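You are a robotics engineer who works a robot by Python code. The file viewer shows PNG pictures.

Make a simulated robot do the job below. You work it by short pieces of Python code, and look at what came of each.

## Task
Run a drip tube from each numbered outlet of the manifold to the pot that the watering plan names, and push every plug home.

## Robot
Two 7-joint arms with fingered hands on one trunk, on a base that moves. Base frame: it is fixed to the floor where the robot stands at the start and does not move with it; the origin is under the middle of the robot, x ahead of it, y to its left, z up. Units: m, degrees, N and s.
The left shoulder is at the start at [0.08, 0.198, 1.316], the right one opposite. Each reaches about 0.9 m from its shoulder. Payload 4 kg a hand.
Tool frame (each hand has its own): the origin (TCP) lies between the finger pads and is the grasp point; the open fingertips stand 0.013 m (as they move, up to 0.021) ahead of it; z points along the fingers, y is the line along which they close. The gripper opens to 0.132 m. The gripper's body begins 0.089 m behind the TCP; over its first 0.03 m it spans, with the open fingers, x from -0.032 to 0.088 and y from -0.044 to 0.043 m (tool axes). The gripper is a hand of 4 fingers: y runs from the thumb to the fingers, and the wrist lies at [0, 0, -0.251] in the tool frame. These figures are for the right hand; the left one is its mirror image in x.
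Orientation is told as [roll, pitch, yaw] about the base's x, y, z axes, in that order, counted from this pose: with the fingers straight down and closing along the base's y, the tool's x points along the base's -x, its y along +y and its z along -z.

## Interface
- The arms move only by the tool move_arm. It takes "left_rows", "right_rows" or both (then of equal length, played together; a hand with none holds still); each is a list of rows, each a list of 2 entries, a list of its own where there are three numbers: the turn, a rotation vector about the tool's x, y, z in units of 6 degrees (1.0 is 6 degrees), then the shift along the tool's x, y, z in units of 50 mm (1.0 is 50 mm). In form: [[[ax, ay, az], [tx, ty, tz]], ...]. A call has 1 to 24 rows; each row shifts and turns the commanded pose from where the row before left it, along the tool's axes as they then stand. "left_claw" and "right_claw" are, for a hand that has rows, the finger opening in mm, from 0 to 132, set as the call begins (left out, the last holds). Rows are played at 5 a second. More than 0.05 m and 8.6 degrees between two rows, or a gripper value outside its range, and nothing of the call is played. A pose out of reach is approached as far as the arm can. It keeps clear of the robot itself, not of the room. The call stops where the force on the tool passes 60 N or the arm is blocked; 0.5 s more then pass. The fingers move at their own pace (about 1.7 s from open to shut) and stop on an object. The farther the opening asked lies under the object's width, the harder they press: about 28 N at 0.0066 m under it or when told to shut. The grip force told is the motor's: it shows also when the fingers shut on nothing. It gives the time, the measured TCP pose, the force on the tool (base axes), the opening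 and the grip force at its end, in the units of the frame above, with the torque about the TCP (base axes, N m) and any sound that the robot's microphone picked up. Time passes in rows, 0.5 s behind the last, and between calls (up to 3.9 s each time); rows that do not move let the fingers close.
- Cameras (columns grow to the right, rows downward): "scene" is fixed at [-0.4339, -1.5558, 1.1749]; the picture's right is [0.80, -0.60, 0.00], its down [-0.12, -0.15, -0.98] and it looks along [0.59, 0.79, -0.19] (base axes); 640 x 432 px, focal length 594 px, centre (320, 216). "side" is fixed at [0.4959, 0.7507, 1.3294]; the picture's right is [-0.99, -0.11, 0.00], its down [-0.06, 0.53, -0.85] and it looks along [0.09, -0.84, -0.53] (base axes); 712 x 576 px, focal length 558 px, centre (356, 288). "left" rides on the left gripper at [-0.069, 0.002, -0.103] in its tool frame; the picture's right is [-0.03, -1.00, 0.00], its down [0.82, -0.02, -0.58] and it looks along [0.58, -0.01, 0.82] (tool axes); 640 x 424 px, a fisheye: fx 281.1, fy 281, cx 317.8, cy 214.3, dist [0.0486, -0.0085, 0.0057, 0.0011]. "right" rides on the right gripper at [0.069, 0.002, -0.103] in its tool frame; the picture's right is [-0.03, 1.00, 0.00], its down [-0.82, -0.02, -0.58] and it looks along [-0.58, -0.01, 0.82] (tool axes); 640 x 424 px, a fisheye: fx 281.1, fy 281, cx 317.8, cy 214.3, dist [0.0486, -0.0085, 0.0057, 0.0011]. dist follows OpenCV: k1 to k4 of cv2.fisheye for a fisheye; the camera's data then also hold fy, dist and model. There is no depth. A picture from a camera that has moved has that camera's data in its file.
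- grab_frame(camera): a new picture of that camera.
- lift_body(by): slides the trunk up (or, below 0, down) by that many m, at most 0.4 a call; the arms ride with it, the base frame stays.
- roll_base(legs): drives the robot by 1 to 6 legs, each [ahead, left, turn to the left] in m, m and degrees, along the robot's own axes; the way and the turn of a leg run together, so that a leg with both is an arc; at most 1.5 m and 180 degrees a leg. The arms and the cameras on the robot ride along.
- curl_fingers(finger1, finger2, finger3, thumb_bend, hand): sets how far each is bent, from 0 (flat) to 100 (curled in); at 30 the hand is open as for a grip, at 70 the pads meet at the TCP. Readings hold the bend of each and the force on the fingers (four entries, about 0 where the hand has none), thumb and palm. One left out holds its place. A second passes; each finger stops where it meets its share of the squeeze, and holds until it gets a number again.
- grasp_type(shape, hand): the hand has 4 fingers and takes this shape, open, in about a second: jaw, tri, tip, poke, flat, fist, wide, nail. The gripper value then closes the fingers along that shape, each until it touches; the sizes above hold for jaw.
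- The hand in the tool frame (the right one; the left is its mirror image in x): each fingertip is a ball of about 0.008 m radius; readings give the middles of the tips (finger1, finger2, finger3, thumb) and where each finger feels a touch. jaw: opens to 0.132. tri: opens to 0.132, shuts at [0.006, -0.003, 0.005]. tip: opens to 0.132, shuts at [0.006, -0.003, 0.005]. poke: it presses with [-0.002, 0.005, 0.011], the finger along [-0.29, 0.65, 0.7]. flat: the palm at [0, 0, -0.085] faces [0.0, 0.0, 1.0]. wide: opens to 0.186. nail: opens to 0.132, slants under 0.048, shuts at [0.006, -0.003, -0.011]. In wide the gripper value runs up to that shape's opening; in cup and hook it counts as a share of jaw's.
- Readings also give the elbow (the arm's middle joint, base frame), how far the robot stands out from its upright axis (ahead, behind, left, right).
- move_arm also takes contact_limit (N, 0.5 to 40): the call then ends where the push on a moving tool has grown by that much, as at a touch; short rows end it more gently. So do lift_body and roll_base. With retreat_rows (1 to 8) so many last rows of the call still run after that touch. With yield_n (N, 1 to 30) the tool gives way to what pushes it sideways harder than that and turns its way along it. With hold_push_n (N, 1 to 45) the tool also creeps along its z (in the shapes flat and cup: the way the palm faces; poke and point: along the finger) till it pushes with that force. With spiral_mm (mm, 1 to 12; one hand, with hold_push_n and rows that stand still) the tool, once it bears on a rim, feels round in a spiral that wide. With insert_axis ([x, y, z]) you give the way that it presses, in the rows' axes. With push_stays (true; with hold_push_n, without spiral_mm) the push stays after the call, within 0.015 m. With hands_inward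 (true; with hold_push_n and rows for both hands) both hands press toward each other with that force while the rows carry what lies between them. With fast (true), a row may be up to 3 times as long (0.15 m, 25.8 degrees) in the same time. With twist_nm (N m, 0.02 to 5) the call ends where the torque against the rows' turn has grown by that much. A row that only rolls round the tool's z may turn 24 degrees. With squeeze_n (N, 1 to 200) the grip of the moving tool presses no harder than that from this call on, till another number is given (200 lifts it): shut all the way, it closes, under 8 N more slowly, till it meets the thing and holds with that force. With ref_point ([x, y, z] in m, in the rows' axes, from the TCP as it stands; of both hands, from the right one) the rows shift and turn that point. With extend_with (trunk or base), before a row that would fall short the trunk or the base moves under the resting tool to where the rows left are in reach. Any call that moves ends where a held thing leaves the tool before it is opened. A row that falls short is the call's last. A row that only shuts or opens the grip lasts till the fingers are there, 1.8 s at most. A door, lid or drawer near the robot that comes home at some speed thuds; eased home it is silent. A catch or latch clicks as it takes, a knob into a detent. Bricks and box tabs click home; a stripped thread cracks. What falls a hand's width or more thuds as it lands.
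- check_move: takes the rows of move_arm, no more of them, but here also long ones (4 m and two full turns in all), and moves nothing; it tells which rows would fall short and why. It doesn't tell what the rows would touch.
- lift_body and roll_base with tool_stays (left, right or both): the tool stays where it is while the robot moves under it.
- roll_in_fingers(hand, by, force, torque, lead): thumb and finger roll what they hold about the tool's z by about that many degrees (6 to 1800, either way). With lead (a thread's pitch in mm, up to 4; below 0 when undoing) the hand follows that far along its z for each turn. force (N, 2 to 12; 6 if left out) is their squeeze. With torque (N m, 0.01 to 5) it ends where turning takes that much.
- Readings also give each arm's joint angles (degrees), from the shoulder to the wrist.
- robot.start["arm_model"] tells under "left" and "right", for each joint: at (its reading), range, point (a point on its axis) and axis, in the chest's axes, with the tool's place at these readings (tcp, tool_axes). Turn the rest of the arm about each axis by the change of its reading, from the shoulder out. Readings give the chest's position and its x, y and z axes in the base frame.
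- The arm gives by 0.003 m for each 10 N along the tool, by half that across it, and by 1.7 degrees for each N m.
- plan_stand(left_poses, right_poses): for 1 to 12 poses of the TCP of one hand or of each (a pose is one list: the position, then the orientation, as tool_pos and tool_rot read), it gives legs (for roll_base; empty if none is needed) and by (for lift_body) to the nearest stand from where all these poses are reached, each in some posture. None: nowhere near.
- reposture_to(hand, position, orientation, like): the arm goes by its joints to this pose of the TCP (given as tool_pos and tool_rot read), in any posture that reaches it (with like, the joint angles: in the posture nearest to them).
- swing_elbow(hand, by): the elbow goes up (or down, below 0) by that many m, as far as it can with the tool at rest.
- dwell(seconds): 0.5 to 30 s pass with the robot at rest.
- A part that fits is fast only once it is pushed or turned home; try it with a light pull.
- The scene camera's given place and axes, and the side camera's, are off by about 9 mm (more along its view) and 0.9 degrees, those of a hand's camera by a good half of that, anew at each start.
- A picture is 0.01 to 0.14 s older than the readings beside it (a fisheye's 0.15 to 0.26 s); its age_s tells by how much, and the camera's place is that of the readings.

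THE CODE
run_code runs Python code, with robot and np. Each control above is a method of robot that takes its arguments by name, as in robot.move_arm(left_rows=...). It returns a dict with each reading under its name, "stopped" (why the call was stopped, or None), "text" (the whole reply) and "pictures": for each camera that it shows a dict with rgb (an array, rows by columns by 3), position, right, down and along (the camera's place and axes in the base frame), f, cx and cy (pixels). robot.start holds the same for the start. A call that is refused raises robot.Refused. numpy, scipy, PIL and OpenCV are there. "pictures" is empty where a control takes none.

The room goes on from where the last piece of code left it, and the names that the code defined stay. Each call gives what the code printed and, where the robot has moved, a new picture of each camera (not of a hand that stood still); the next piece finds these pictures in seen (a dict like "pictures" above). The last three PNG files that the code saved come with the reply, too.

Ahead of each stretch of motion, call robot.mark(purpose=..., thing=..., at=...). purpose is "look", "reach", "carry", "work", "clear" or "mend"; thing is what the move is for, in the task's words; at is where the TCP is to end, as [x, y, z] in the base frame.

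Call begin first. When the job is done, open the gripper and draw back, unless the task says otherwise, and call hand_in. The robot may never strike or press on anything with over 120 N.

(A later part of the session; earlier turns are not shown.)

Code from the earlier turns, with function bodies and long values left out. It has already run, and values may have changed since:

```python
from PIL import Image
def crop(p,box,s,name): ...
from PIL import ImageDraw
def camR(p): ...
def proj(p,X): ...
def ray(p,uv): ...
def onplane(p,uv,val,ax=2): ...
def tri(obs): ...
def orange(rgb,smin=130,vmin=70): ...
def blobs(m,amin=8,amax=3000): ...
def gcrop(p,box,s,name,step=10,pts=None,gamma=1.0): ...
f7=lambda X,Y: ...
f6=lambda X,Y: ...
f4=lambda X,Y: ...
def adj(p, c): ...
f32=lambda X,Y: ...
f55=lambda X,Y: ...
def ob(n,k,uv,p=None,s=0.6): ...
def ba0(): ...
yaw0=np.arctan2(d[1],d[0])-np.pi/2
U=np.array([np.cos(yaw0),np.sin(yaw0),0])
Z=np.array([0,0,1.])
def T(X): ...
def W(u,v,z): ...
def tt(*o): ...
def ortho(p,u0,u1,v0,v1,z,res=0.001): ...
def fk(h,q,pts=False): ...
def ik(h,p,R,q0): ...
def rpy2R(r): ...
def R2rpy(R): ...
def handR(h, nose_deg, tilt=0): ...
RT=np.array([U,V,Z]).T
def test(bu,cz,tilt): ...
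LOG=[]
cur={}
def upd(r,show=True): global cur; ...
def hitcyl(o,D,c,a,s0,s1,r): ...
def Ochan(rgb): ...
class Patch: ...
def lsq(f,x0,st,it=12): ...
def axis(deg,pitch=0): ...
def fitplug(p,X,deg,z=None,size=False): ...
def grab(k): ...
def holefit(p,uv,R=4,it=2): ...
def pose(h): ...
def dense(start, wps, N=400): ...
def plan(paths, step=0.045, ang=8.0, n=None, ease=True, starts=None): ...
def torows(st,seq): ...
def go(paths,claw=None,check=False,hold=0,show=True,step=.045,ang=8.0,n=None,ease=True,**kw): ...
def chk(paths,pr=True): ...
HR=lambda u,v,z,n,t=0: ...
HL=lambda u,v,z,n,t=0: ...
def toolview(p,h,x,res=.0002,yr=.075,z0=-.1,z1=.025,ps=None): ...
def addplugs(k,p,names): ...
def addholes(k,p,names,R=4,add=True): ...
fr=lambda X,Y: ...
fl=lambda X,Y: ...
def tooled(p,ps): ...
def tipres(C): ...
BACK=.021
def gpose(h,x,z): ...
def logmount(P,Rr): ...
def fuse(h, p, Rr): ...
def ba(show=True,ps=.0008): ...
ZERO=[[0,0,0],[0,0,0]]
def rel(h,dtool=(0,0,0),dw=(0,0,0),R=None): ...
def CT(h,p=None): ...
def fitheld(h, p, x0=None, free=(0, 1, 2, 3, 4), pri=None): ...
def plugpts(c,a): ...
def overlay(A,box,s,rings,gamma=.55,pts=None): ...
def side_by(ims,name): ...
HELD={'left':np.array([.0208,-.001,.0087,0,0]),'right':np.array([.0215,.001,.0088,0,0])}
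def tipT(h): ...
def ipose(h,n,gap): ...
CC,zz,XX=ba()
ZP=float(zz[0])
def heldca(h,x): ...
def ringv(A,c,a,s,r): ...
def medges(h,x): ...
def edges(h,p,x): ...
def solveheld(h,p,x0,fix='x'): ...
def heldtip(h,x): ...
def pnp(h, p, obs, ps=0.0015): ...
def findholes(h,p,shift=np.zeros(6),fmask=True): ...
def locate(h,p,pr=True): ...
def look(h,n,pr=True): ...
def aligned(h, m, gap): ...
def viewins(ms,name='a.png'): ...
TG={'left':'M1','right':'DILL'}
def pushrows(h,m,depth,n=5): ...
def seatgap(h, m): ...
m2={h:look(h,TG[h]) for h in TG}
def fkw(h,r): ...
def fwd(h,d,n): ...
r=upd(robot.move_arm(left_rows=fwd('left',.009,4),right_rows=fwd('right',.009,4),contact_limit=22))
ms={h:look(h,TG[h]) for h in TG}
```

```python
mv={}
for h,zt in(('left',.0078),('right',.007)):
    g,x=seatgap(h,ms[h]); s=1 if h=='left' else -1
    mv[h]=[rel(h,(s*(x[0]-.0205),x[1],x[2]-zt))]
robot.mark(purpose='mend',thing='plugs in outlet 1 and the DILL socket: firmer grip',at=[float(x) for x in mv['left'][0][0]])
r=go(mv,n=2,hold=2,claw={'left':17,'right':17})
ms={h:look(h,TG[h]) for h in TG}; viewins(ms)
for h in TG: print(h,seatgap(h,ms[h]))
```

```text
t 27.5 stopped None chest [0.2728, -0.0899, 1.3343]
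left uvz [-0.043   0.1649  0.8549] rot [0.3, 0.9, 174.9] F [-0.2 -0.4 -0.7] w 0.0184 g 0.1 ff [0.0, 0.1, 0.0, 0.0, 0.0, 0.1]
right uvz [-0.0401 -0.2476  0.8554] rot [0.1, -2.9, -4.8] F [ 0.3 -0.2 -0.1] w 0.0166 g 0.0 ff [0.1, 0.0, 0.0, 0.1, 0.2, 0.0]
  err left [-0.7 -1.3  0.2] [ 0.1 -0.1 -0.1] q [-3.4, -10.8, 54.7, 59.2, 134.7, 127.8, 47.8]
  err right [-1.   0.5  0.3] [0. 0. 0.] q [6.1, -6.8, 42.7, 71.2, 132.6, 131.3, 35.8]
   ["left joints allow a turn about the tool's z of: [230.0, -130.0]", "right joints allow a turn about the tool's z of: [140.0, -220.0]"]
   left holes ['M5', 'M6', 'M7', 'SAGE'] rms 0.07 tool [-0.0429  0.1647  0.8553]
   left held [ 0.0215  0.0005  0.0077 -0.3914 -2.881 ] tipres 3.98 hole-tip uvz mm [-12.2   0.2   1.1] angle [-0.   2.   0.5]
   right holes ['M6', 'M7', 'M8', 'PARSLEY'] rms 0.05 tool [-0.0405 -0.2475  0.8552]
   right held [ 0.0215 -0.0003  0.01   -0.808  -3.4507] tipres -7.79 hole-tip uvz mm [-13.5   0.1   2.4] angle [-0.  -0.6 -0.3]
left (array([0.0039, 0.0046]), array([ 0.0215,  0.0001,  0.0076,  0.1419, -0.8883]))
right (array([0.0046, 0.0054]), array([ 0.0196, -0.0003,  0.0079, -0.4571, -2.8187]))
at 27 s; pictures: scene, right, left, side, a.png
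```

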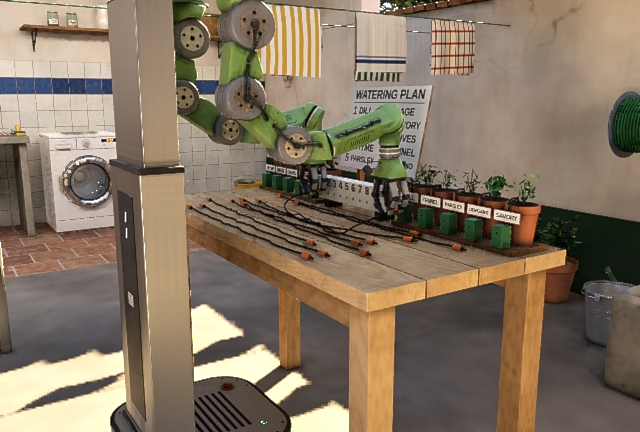

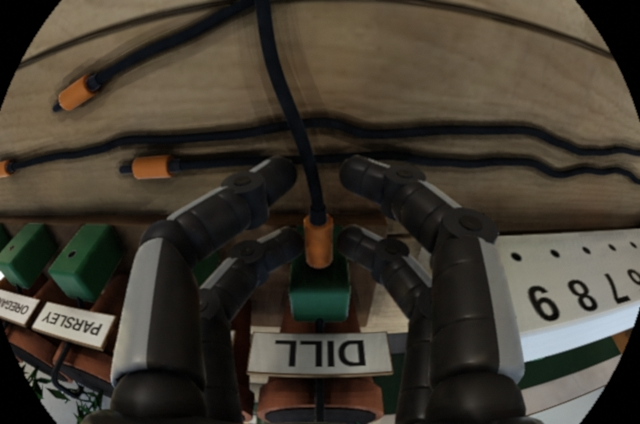

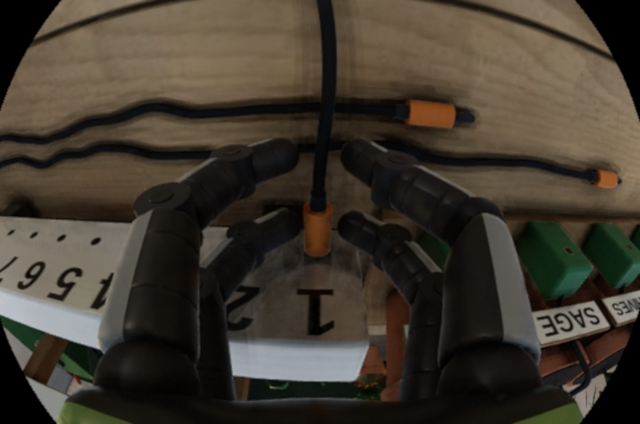

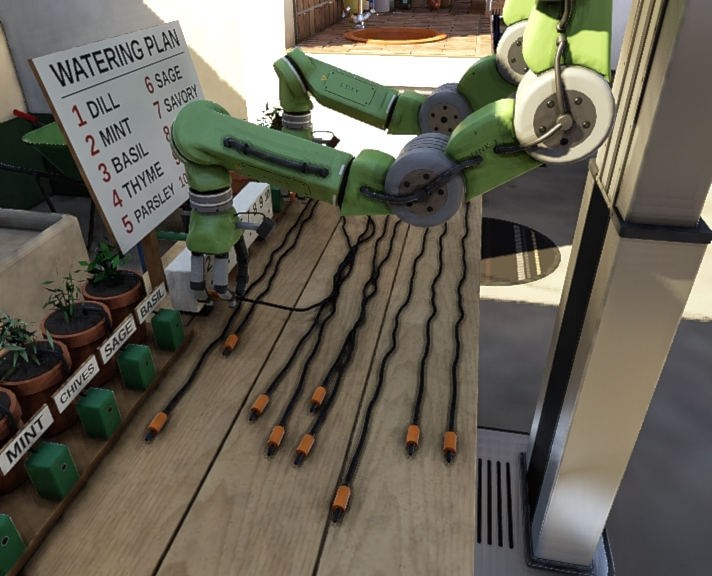

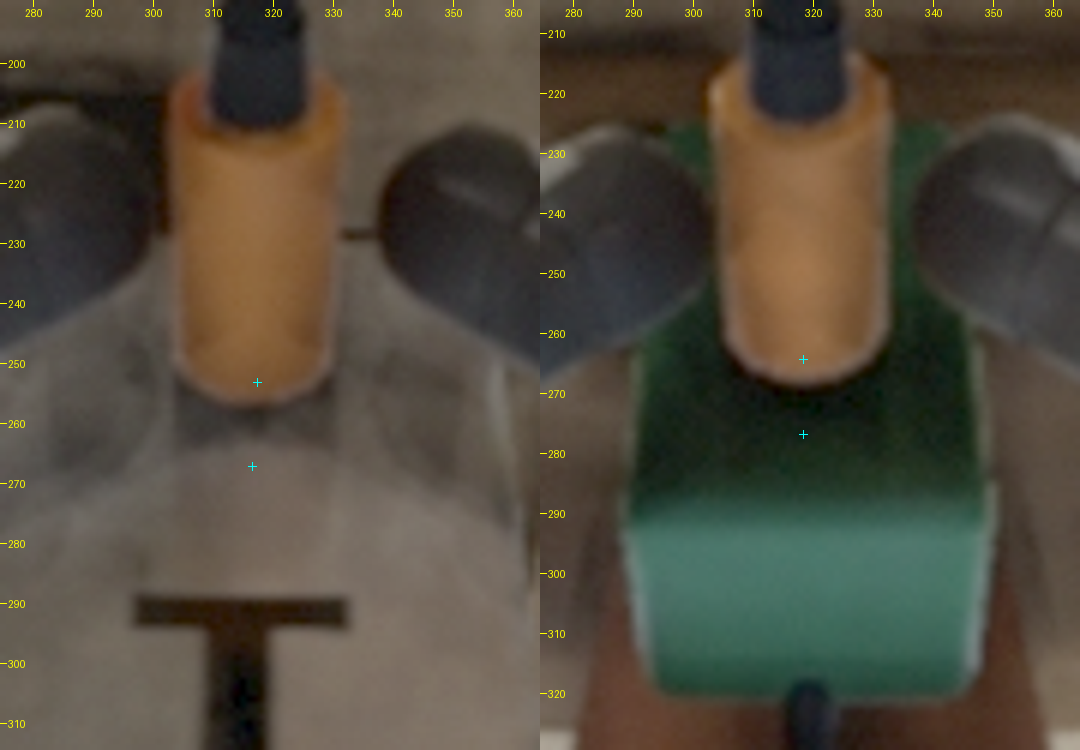

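```python
robot.mark(purpose='work',thing='plugs home in outlet 1 and the DILL socket',at=[float(x) for x in pose('left')[0]+.006*U])
r=upd(robot.move_arm(left_rows=[ZERO],right_rows=[ZERO],left_claw=0,right_claw=0))
print(cur['left_touch'],cur['right_touch'])
if not r['stopped']:
    r=upd(robot.move_arm(left_rows=fwd('left',.008,4)+[ZERO],right_rows=fwd('right',.008,4)+[ZERO],contact_limit=22)); print(r['text'])
ms={h:look(h,TG[h]) for h in TG}; viewins(ms)
for h in TG: print(h,seatgap(h,ms[h]))
```

```text
t 29.0 stopped None chest [0.2725, -0.0902, 1.3343]
left uvz [-0.0429  0.1645  0.8553] rot [0.3, 0.9, 174.9] F [ 0.6 -0.5  0.3] w 0.0 g 28.2 ff [0.0, 23.5, 24.1, 0.0, 0.0, 0.1]
right uvz [-0.0404 -0.248   0.8554] rot [0.1, -2.9, -4.8] F [-0.7 -0.1 -0.3] w 0.0013 g 28.0 ff [0.0, 24.4, 24.3, 0.0, 0.0, 0.0]
[None, [0.0194, 0.0057, 0.0067], [0.0181, -0.0071, 0.0058], None] [None, [-0.0184, 0.0072, 0.0062], [-0.0183, -0.0066, 0.0058], None]
t 30.2 stopped None chest [0.2663, -0.0884, 1.3346]
left uvz [-0.0414  0.1654  0.8548] rot [0.5, 0.7, 174.9] F [-14.4  -1.1   2.9] w 0.0 g 28.1 ff [0.0, 25.2, 25.4, 0.0, 0.0, 0.0]
right uvz [-0.0387 -0.2461  0.8559] rot [0.0, -2.6, -4.9] F [-12.1  -1.6   2.3] w 0.0013 g 28.1 ff [0.1, 25.2, 25.9, 0.0, 0.0, 0.2]
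clock: 30.2
left_tool_pos: [0.7872, 0.0374, 0.8548]
left_tool_rot: [0.5, 0.7, 174.9]
left_contact_force: [-14.4, 0.3, 2.9]
left_wrist_torque: [0.01, 0.05, 0.02]
left_width: 0.0
left_grasp_force: 28.1
left_shape: jaw
left_bend: [69.0, 69.0, 68.0, 70.0]
left_finger forces: [0.0, 25.2, 25.4, 0.0, 0.0, 0.0]
left_fingertips: [[-0.018, 0.0092, 0.0068], [0.0174, 0.0111, 0.0035], [0.0178, -0.0109, 0.0031], [-0.0184, -0.0087, 0.0072]]
left_touch: [-, [0.0197, 0.0058, 0.0059], [0.0173, -0.0075, 0.0061], -]
left_joint angles: [-3.3, -8.8, 53.6, 57.7, 135.0, 127.6, 48.0]
left_elbow: [0.4856, 0.082, 1.0759]
right_tool_pos: [0.7508, -0.3725, 0.8559]
right_tool_rot: [0.0, -2.6, -4.9]
right_contact_force: [-12.2, -0.4, 2.3]
right_wrist_torque: [-0.01, 0.03, 0.03]
right_width: 0.0013
right_grasp_force: 28.1
right_shape: jaw
right_bend: [70.0, 69.0, 69.0, 70.0]
right_finger forces: [0.1, 25.2, 25.9, 0.0, 0.0, 0.2]
right_fingertips: [[0.0184, 0.009, 0.0059], [-0.018, 0.0105, 0.0042], [-0.0183, -0.0107, 0.0044], [0.0189, -0.0091, 0.0058]]
right_touch: [-, [-0.0181, 0.0069, 0.0065], [-0.017, -0.0077, 0.0059], -]
right_joint angles: [6.0, -5.0, 41.6, 69.7, 133.0, 130.7, 36.5]
right_elbow: [0.4451, -0.3144, 1.0544]
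left joints allow a turn about the tool's z of: [230.0, -130.0]
right joints allow a turn about the tool's z of: [140.0, -220.0]
trunk travel left (down, up): [-0.743, 0.097]
robot x, y, heading: [0.2704, -0.0892, -5.0]
stands out: [0.561, 0.275, 0.275, 0.301]
chest position: [0.2663, -0.0884, 1.3346]
chest axes: [[0.996, -0.0893, 0.0027], [0.0893, 0.996, 0.0004], [-0.0027, -0.0002, 1.0]]
   left holes ['M5', 'M6', 'M7', 'SAGE'] rms 0.05 tool [-0.0422  0.1645  0.8555]
   left held [ 0.0215 -0.0001  0.0097  0.594   0.4355] tipres 3.89 hole-tip uvz mm [-12.9   0.2   1.4] angle [ 0.  -1.1 -0.5]
   right holes ['M6', 'M7', 'M8', 'PARSLEY'] rms 0.05 tool [-0.0393 -0.2475  0.8549]
   right held [ 0.0215  0.      0.0108 -1.7817 -1.2855] tipres -6.64 hole-tip uvz mm [-14.7   0.4   2.4] angle [-0.1  1.4 -1.5]
left (array([0.0052, 0.0054]), array([ 0.0198, -0.0001,  0.0077,  0.1273, -0.6484]))
right (array([0.0048, 0.0052]), array([ 0.0185, -0.0003,  0.0075, -0.268 , -2.6637]))
at 30 s; pictures: scene, right, left, side, a.png
```

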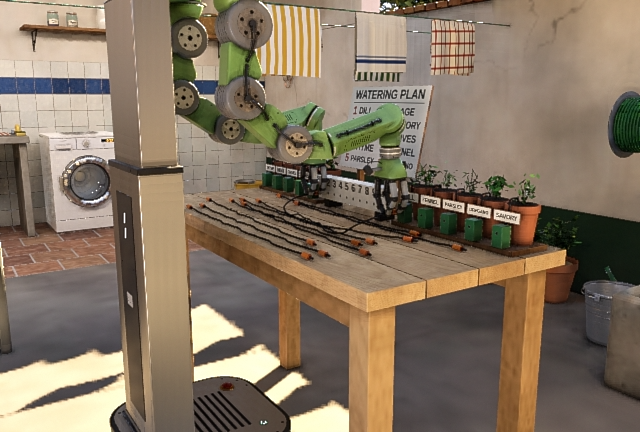

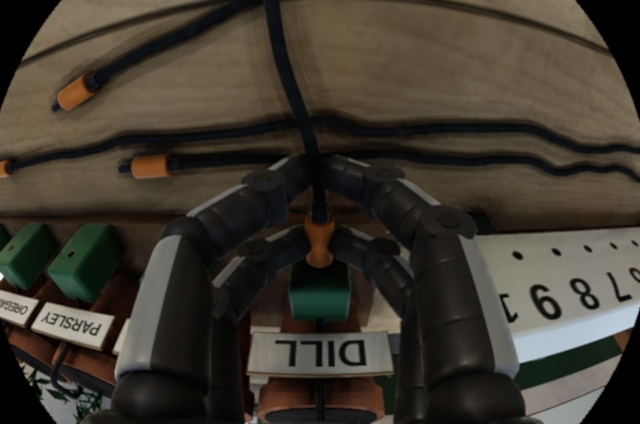

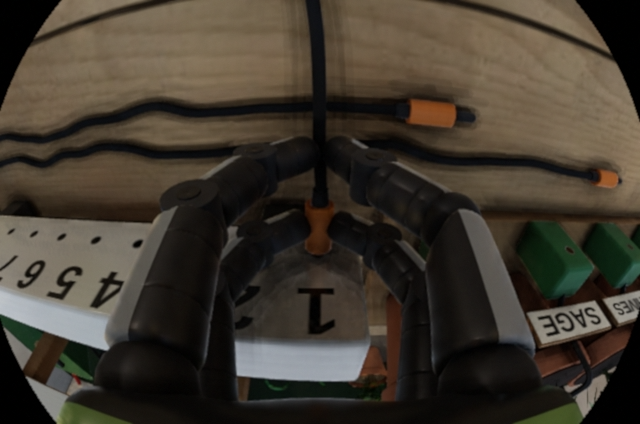

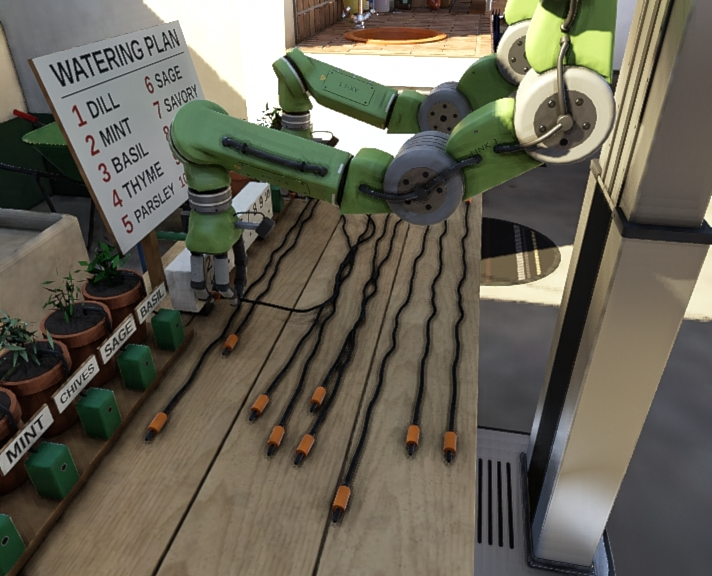

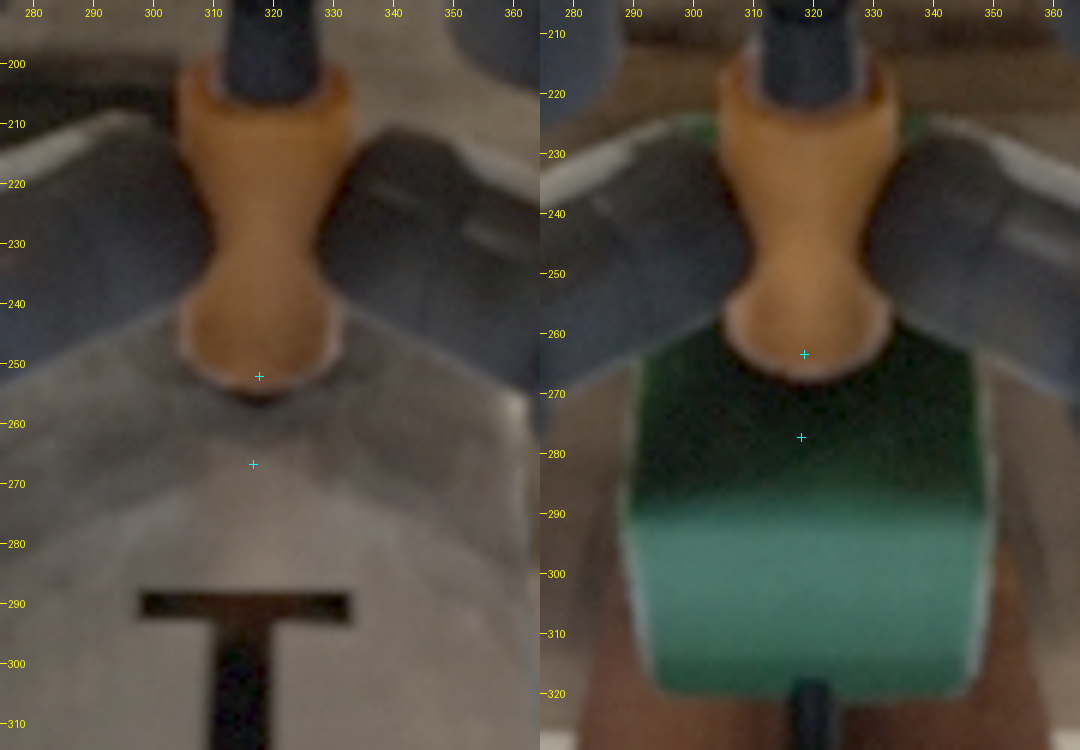

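```python
r=upd(robot.move_arm(left_rows=fwd('left',.008,4)+[ZERO],right_rows=fwd('right',.008,4)+[ZERO],contact_limit=14)); print(r['text'].split('\n')[-3:], {k:v for k,v in r.items() if 'sound' in k or 'hear' in k})
ms={h:look(h,TG[h]) for h in TG}; viewins(ms)
for h in TG: print(h,seatgap(h,ms[h]))
```

```text
t 31.4 stopped None chest [0.2632, -0.0888, 1.3343]
left uvz [-0.0371  0.1647  0.8557] rot [0.4, 0.6, 175.0] F [-19.5  -0.5   3.6] w 0.0 g 27.9 ff [0.1, 25.0, 25.9, 0.1, 0.0, 0.0]
right uvz [-0.0347 -0.2465  0.8552] rot [0.2, -2.6, -4.9] F [-19.5  -1.6   2.6] w 0.0013 g 28.5 ff [0.1, 25.3, 25.5, 0.0, 0.0, 0.0]
['chest position: [0.2632, -0.0888, 1.3343]', 'chest axes: [[0.996, -0.0892, 0.0047], [0.0892, 0.996, 0.0004], [-0.0047, 0.0, 1.0]]', 'heard: snap, snap'] {'heard': 'snap, snap'}
   left holes ['M5', 'M6', 'M7', 'SAGE'] rms 0.05 tool [-0.0372  0.1642  0.8559]
   left held [ 0.0215 -0.0002  0.0102  0.1858  0.4749] tipres 3.24 hole-tip uvz mm [-17.9   0.    1.6] angle [ 0.  -1.   0.1]
   right holes ['M6', 'M7', 'M8', 'PARSLEY'] rms 0.06 tool [-0.0344 -0.2476  0.8554]
   right held [ 0.0215  0.0001  0.0114 -1.4332 -0.5147] tipres -1.96 hole-tip uvz mm [-19.6   0.3   2.4] angle [-0.1  2.  -1.2]
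left (array([0.0003, 0.0006]), array([ 0.0196, -0.0003,  0.008 ,  0.2703, -0.5681]))
right (array([0.0002, 0.0004]), array([ 0.0182, -0.0001,  0.0079, -0.2586, -2.5279]))
at 31 s; pictures: scene, right, left, side, a.png
```

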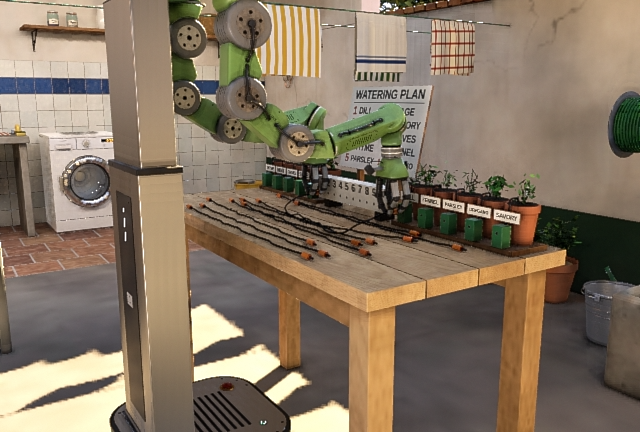

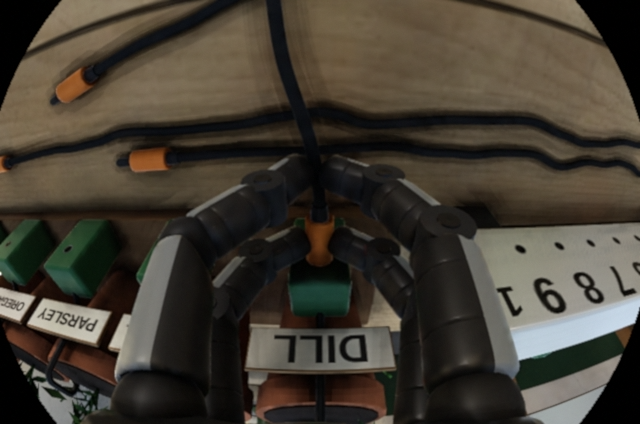

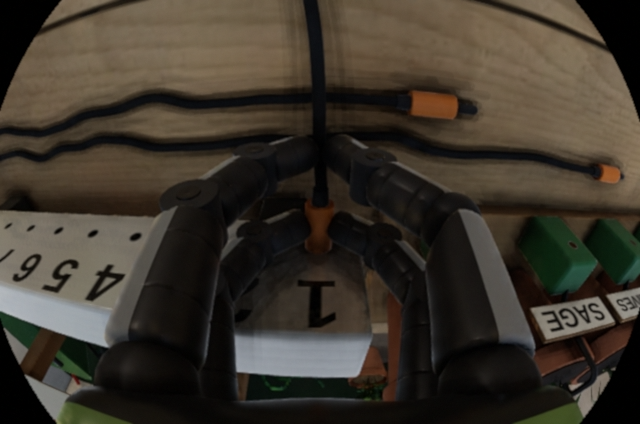

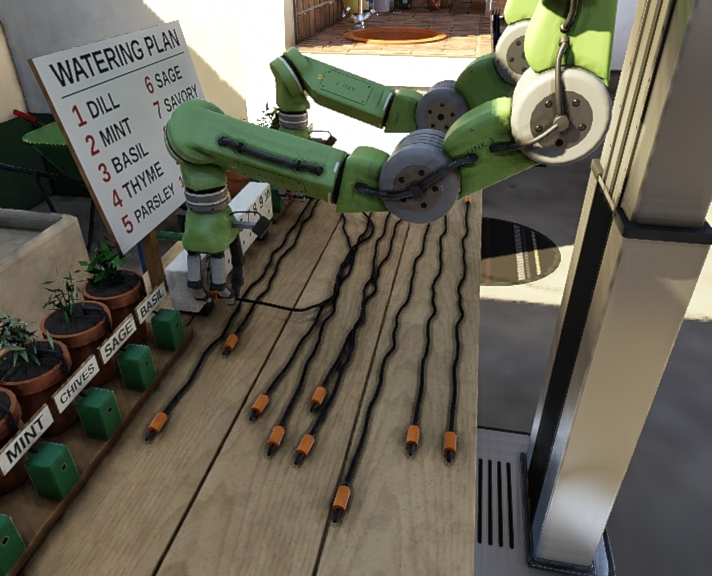

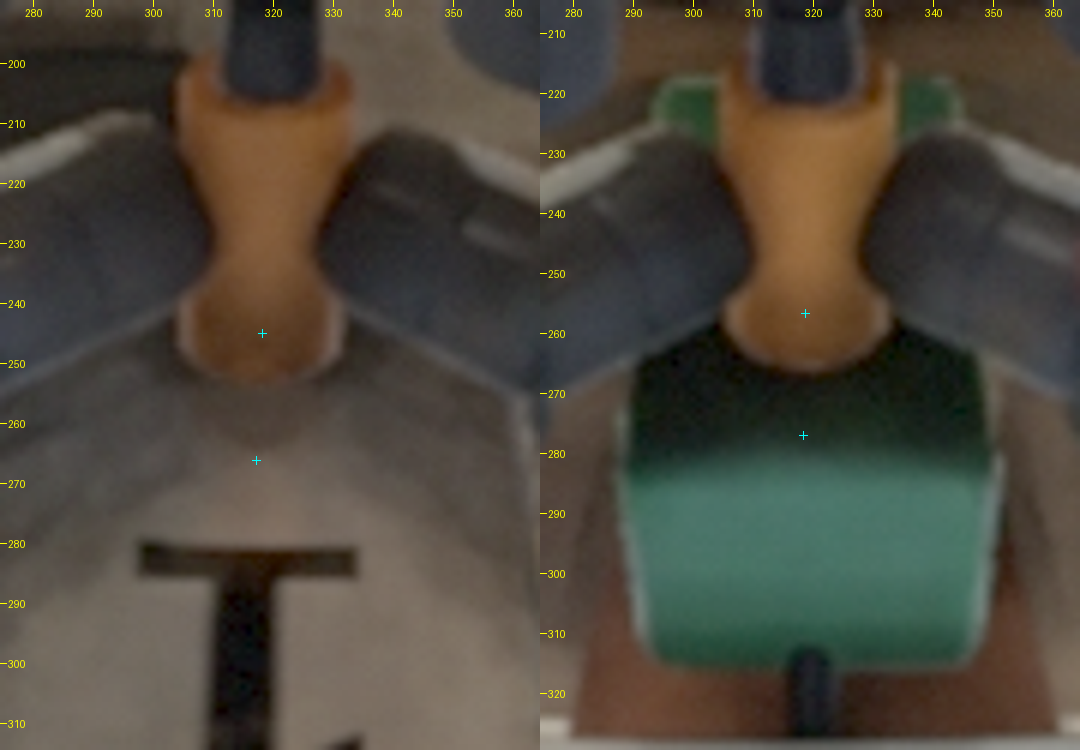

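```python
EST={}
def mpose(h): return np.array(cur[h+'_tool_pos'],float), rpy2R(cur[h+'_tool_rot'])
def pose(h): return EST.get(h) or mpose(h)
_go=go
def go(paths,check=False,**kw):
    r=_go(paths,check=check,**kw)
    if not check:
        for h in paths:
            if r['stopped']: EST.pop(h,None)
            else:
                EST[h]=paths[h][-1]
                if np.linalg.norm(mpose(h)[0]-EST[h][0])>.008: print('  off target',h); EST.pop(h)
    return r
def brief(r):
    print('t',r['clock'],'stopped',r['stopped'],'heard',r.get('heard'),*[f"| {h} {T(r[h+'_tool_pos'])} F {(RT.T@r[h+'_contact_force']).round(1)} g {r[h+'_grasp_force']} ff {r[h+'_finger forces'][:4]}" for h in('left','right')])
robot.mark(purpose='work',thing='plugs in outlet 1 and the DILL socket: light pull to try them',at=[float(x) for x in mpose('left')[0]])
r=upd(robot.move_arm(left_rows=fwd('left',-.0135,3)+[ZERO],right_rows=fwd('right',-.0135,3)+[ZERO]),False); brief(r)
ms={h:look(h,TG[h],False) for h in TG}
for h in TG: print(h,seatgap(h,ms[h])[0])
PG={'left':np.r_[T(XX['L8'])[:2],90.],'right':np.r_[T(XX['R8'])[:2],-89.]}
off={'left':np.array([0,0,0]),'right':-.004*U}
hov={h:(gpose(h,PG[h],.862)[0]+off[h],handR(h,PG[h][2])) for h in PG}
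pa={'left':[HL(-.046,.165,.885,0),HL(-.07,.175,.91,20),HL(-.076,.2,.895,75),hov['left']],'right':[HR(-.046,-.25,.885,0),HR(-.07,-.29,.91,-20),HR(-.072,-.47,.90,-75),hov['right']]}
r=go(pa,check=True)
```

```text
t 32.5 stopped None heard None | left [-0.0375  0.1643  0.8573] F [ 0.7 -1.3  2.2] g 28.0 ff [0.0, 25.4, 24.2, 0.1] | right [-0.0349 -0.2475  0.8564] F [2.7 1.4 1.7] g 28.5 ff [0.0, 25.2, 23.8, 0.0]
left [-0.0001  0.0008]
right [-0.      0.0005]
14 rows: every row is in reach
left fingertips at the last pose, as now bent (base frame): [[0.766, 0.061, 0.853], [0.772, 0.097, 0.856], [0.75, 0.099, 0.856], [0.749, 0.062, 0.853]]
right fingertips at the last pose, as now bent (base frame): [[0.711, -0.613, 0.855], [0.712, -0.65, 0.857], [0.69, -0.648, 0.857], [0.695, -0.611, 0.855]]
at 33 s; pictures: scene, side
```

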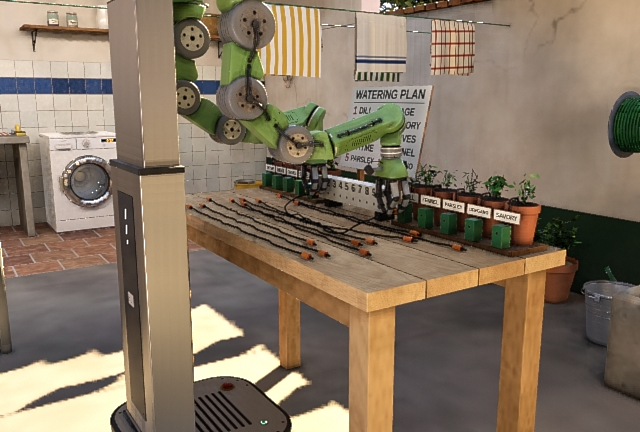

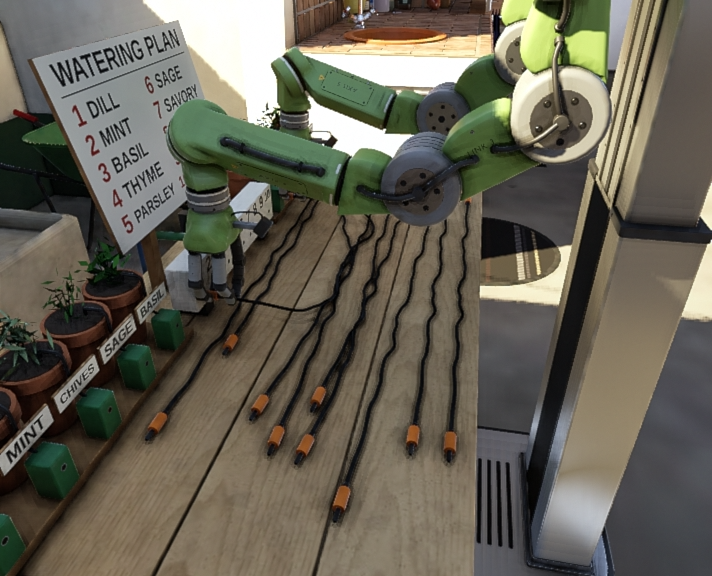

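```python
def _go(paths,claw=None,check=False,hold=0,pre=0,show=True,step=.045,ang=8.0,n=None,ease=True,**kw):
    seq,st=plan(paths,step,ang,n,ease); rows={h:[ZERO]*pre+torows(st[h],seq[h])+[ZERO]*hold for h in paths}
    N=len(next(iter(rows.values())))
    if check:
        if N>24: rows={h:torows(st[h],seq[h][(len(seq[h])-1)%2::2]) for h in paths}
        r=robot.check_move(**{h+'_rows':rows[h] for h in rows}); t=' / '.join(l for l in r['text'].split('\n') if 'fingertips' not in l); print(N,'rows:',t); r['ok']='fall short' not in t; return r
    for i in range(0,N,24):
        a={h+'_rows':rows[h][i:i+24] for h in rows}
        if claw and i==0: a.update({h+'_claw':claw[h] for h in claw})
        r=upd(robot.move_arm(**a,**kw),False)
        if r['stopped']: break
    if show:
        brief(r); print('   err',{h:(RT.T@(mpose(h)[0]-paths[h][-1][0])*1000).round(1) for h in paths})
    return r
def lookplug(h,x,pr=True):
    p=fuse(h,grab(h),cur); tp,obs=locate(h,p,False) if False else (p['tool'],None)
    A=adj(p,CC[h]); x,e=fitplug(A,W(x[0],x[1],ZP),x[2]); d=tp[1].T@(W(x[0],x[1],ZP)-tp[0])
    if pr: print('  ',h,'plug',x,round(e,3),'in tool',d,'tool z',tp[0][2].round(4))
    return x,d,p
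for h in TG: EST[h]=ms[h]['tp']
hov['right']=(gpose('right',PG['right'],.862)[0]-.0015*U,hov['right'][1]); pa['right'][-1]=hov['right']
robot.mark(purpose='reach',thing='plugs of the second drip tube',at=[float(x) for x in hov['left'][0]])
r=go(pa,claw={'left':22,'right':22},pre=1,hold=1)
LP={h:lookplug(h,PG[h]) for h in PG}
```

```text
t 37.2 stopped None heard None | left [-0.0723  0.2051  0.8612] F [ 0.5 -1.1 -0.4] g 0.0 ff [0.0, 0.1, 0.1, 0.0] | right [-0.062  -0.5072  0.8626] F [-0.5  0.1 -0.2] g 0.0 ff [0.0, 0.1, 0.1, 0.0]
   err {'left': array([-1. ,  0.5, -0.8]), 'right': array([-3.3,  1.1,  0.6])}
   left plug [-0.0706  0.225  90.6797] 0.034 in tool [0.0201 0.0021 0.0548] tool z 0.8611
   right plug [ -0.0573  -0.53   -88.5333] 0.034 in tool [-0.0232  0.0042  0.0558] tool z 0.8621
at 37 s; pictures: scene, right, left, side
```

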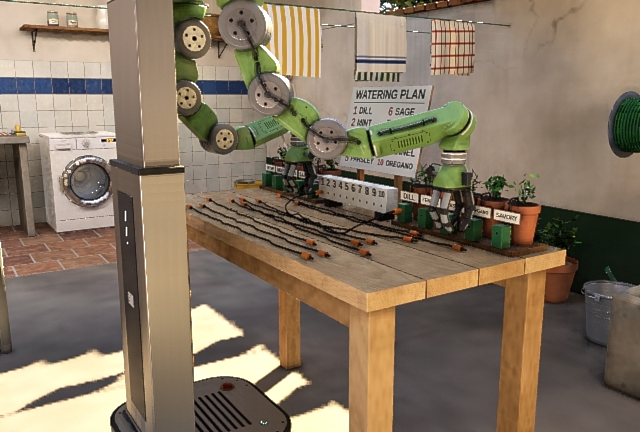

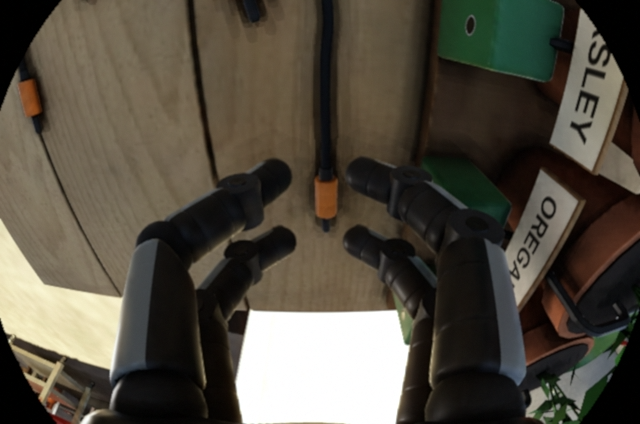

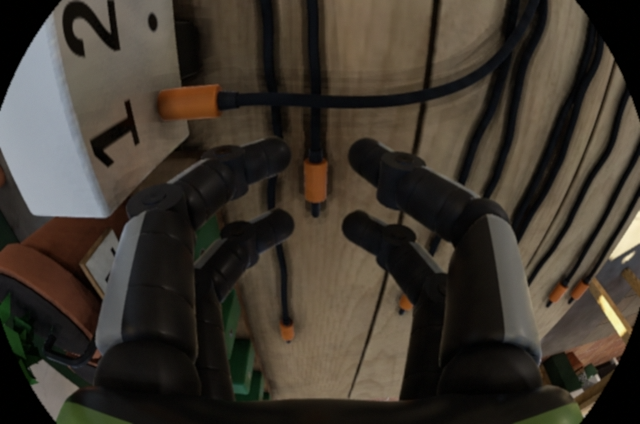

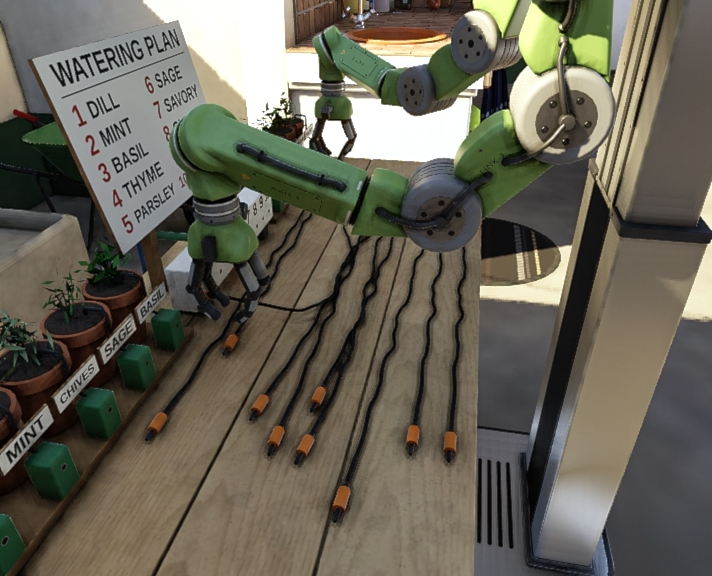

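```python
def ortho2(p,u0,u1,v0,v1,z,res=.0004,marks=(),gamma=.6):
    a=ortho(p,u0,u1,v0,v1,z,res); a=(255*(a/255.)**gamma).astype(np.uint8); im=Image.fromarray(a); d=ImageDraw.Draw(im)
    px=lambda u,v:((v1-v)/res,(u1-u)/res); stp=.02 if res<.0008 else .1
    for u in np.arange(np.ceil(u0/stp)*stp,u1,stp): d.text((2,px(u,0)[1]-5),f'{u:.2f}-',fill=(255,255,0))
    for v in np.arange(np.ceil(v0/stp)*stp,v1,stp): d.line([(px(0,v)[0],0),(px(0,v)[0],6)],fill=(255,255,0)); d.text((px(0,v)[0]-10,7),f'{v:.2f}',fill=(255,255,0))
    for u,v,r in marks: x,y=px(u,v); d.ellipse([(x-r/res,y-r/res),(x+r/res,y+r/res)],outline=(0,255,255))
    return im
def tipmarks(ps,w):
    p,R=ps; return [tuple(T(p+R@np.array([a,b*(w/2+.008),0]))[:2])+(.008,) for a in(-.018,.018) for b in(-1,1)]
def graspview(LP,w=.022,offs={},name='a.png'):
    ims=[]
    for h in LP:
        x=LP[h][0]; g=gpose(h,x,.81); g=(g[0]+offs.get(h,0),g[1]); c=T(g[0])
        ims.append(ortho2(adj(LP[h][2],CC[h]),c[0]-.08,c[0]+.07,c[1]-.08,c[1]+.08,.803,.00025,tipmarks(g,w if np.isscalar(w) else w[h])))
    side_by(ims,name)
graspview(LP)
```

```text
at 37 s; pictures: a.png
```

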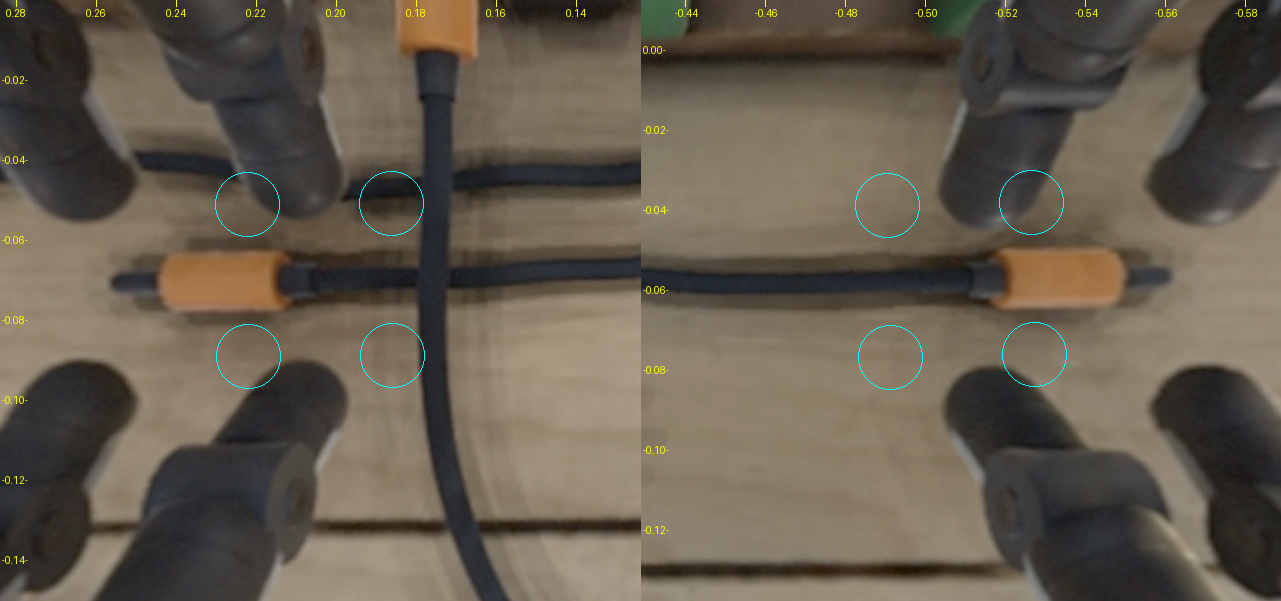

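```python
def grasppose(h,LPh,off=0,dyaw=0,above=.001,tilt=-2):
    x,d,p=LPh; p0,R0=pose(h); c=p0+R0@d; s=1 if h=='left' else -1
    R=handR(h,x[2]+dyaw,tilt); return (c+off+above*Z-R@np.array([s*BACK,0,.0087]),R)
def takeup(hs,squeeze=14,push=6):
    r=upd(robot.move_arm(**{h+'_rows':[ZERO]*3 for h in hs},hold_push_n=push),False); brief(r)
    for h in hs:
        p=grab(h); x,e=solveheld(h,p,[BACK,0,.0085,0,2.],fix='z'); HELD[h]=x; print('  ',h,'open',x,e)
    r=upd(robot.move_arm(**{h+'_rows':[ZERO] for h in hs},**{h+'_claw':0 for h in hs},squeeze_n=squeeze),False); brief(r)
    for h in hs:
        EST.pop(h,None); p=grab(h); x,e=solveheld(h,p,HELD[h]); print('  ',h,'shut',x,e,cur[h+'_touch'])
gp={'left':grasppose('left',LP['left'],-.0015*U,-5),'right':grasppose('right',LP['right'],-.001*U)}
robot.mark(purpose='reach',thing='plugs of the second drip tube',at=[float(x) for x in gp['left'][0]])
r=go({h:[(gp[h][0]+.022*Z,gp[h][1]),gp[h]] for h in gp},step=.02,claw={'left':19,'right':22})
takeup(['left','right'])
```

```text
t 38.4 stopped None heard None | left [-0.0734  0.2048  0.8171] F [-0.6  0.2 -0.2] g 0.1 ff [0.0, 0.1, 0.1, 0.0] | right [-0.0599 -0.5112  0.8162] F [0.1 0.1 1. ] g 0.0 ff [0.0, 0.1, 0.0, 0.1]
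   err {'left': array([-1.1,  0.7, -0.5]), 'right': array([-4.3, -0.5, -0.5])}
t 39.5 stopped None heard None | left [-0.0749  0.2043  0.8142] F [-0.9 -0.8  7.8] g 0.0 ff [0.1, 2.0, 5.4, 0.0] | right [-0.0581 -0.5095  0.8153] F [-0.6  0.1  5.8] g 0.1 ff [0.0, 2.9, 2.5, 0.1]
   left open [ 0.0219  0.0021  0.0085 -3.597   2.    ] [-0.1   0.12 -0.    0.    1.76]
   right open [ 0.0197  0.0019  0.0085 -0.6664  2.    ] [-0.36  0.46  0.   -0.    1.37]
t 40.8 stopped None heard None | left [-0.0732  0.205   0.8148] F [ 0.9 -0.   6.2] g 14.4 ff [4.3, 7.0, 8.1, 0.0] | right [-0.058  -0.5117  0.8153] F [0.6 0.6 7.5] g 14.0 ff [3.3, 1.7, 1.6, 0.0]
   left shut [ 0.0219 -0.0007  0.0094 -2.6802  2.4245] [ 0.    0.    0.    0.   -0.04] [[-0.0143, 0.0085, 0.0156], [0.0182, 0.0058, 0.0057], [0.0193, -0.0082, 0.0069], None]
   right shut [ 0.0197  0.0007  0.009  -1.8859  3.2468] [0.   0.   0.   0.   0.24] [[0.0136, 0.0095, 0.0163], [-0.0183, 0.0066, 0.0055], [-0.019, -0.0061, 0.0065], [0.013, -0.0092, 0.0165]]
at 41 s; pictures: scene, right, left, side
```

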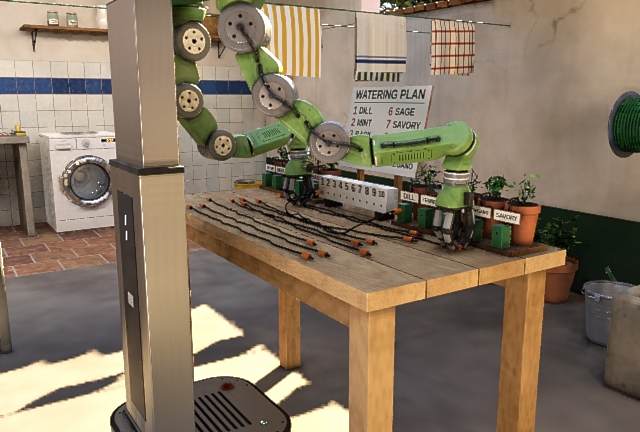

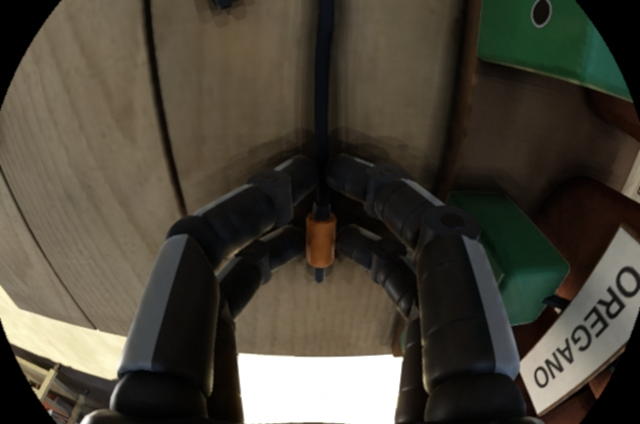

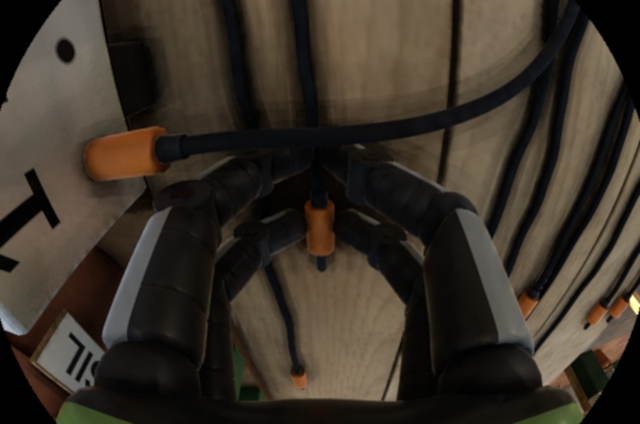

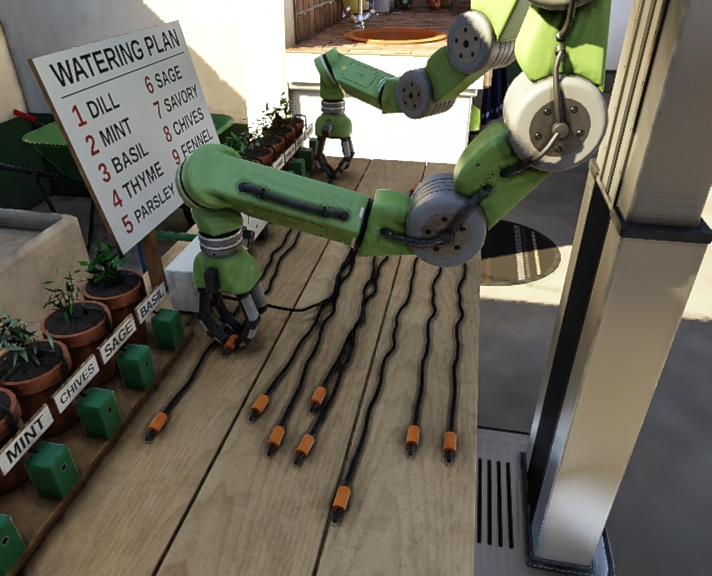

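```python
def shiftp(h,du,dv,z,R=None):
    p,Q=pose(h); t=T(p); return (W(t[0]+du,t[1]+dv,z),Q if R is None else R)
pa={'left':[shiftp('left',-.001,.002,.835),shiftp('left',-.03,.07,.852),shiftp('left',-.10,.15,.878,handR('left',90))],
    'right':[shiftp('right',-.003,.003,.835),shiftp('right',-.04,.072,.86),shiftp('right',-.115,.153,.878,handR('right',-90))]}
r=go(pa,check=True,step=.03)
if r['ok']:
    robot.mark(purpose='carry',thing='second drip tube, out from under the first',at=[float(x) for x in pa['left'][-1][0]])
    r=go(pa,step=.03)
    for h in pa: print(h,solveheld(h,grab(h),HELD[h]))
```

```text
9 rows: every row is in reach
t 43.4 stopped None heard None | left [-0.1738  0.3572  0.876 ] F [ 0.5 -0.9 -1.1] g 14.0 ff [0.1, 11.8, 11.9, 0.1] | right [-0.1757 -0.3559  0.876 ] F [0.3 1.8 0.5] g 14.4 ff [0.0, 12.6, 12.1, 0.0]
   err {'left': array([-0.5,  2.2, -2. ]), 'right': array([-2.6,  2.8, -2. ])}
left (array([ 0.0219, -0.0009,  0.0094, -1.9112,  0.9015]), array([-0.,  0.,  0.,  0., -0.]))
right (array([ 0.0197,  0.001 ,  0.0087, -2.0367,  2.8785]), array([0.  , 0.  , 0.  , 0.  , 0.19]))
at 44 s; pictures: scene, right, left, side
```

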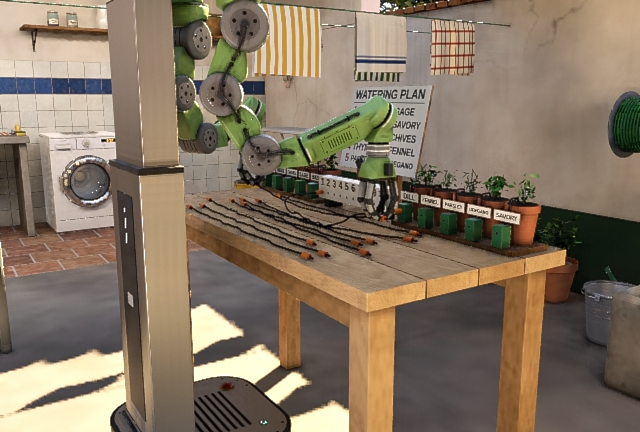

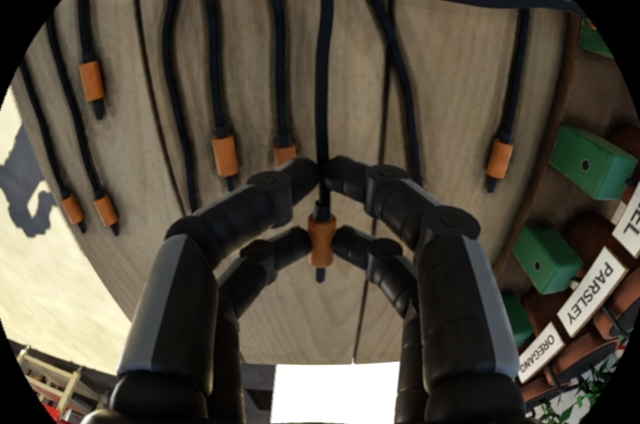

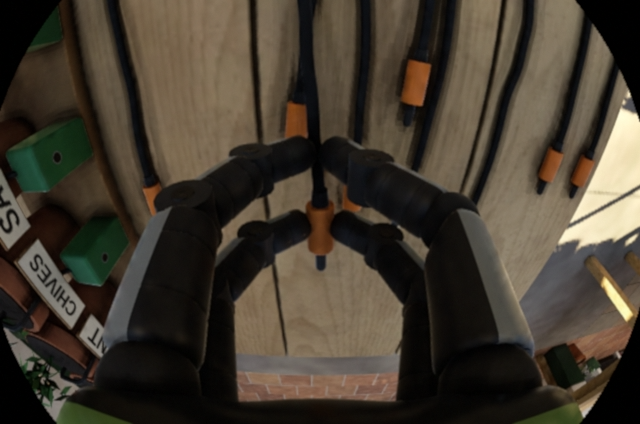

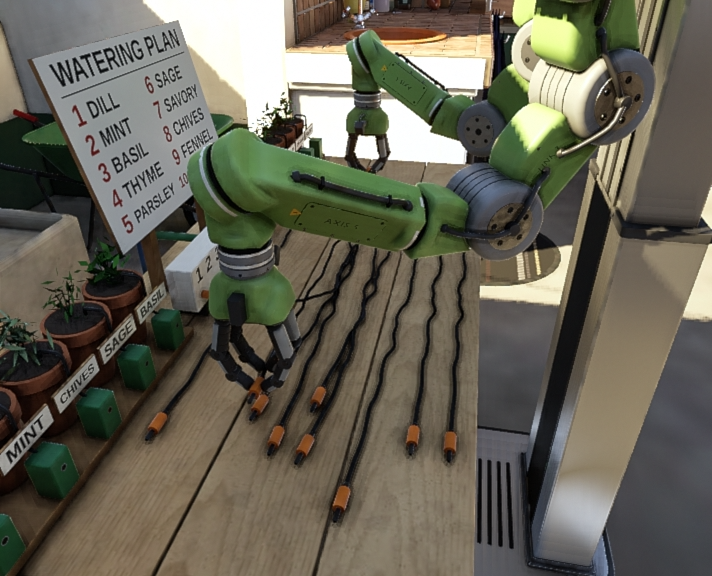

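```python
def basepose():
    x,y,a=cur['robot x, y, heading']; return T([x,y,0])[:2],a-np.degrees(yaw0)
def roll(*legs,**kw):
    r=upd(robot.roll_base(legs=[[float(a) for a in l] for l in legs],**kw),False); EST.clear(); brief(r); print('   base',basepose()); return r
robot.mark(purpose='carry',thing='second drip tube, out from under the first',at=[float(x) for x in pose('left')[0]-.14*U])
r=roll([-.14,0,0])
for h in pa: print(h,solveheld(h,grab(h),HELD[h]))
gcrop(grab('scene'),(180,160,460,280),5,'a.png',gamma=.7,step=0)
```

```text
t 45.5 stopped None heard None | left [-0.3201  0.3568  0.877 ] F [-0.5  0.4 -1.1] g 14.1 ff [0.0, 11.8, 11.9, 0.0] | right [-0.3182 -0.3565  0.8747] F [-0.   0.4 -0.6] g 14.0 ff [0.1, 12.5, 12.1, 0.0]
   base (array([-0.6851, -0.0096]), np.float64(0.05572413582130409))
left (array([ 0.0219, -0.0008,  0.0095, -2.1591,  1.5251]), array([0.  , 0.  , 0.  , 0.  , 0.24]))
right (array([ 0.0197,  0.001 ,  0.0087, -1.8669,  3.179 ]), array([ 0. , -0. , -0. ,  0. ,  0.4]))
at 46 s; pictures: scene, right, left, side, a.png
```

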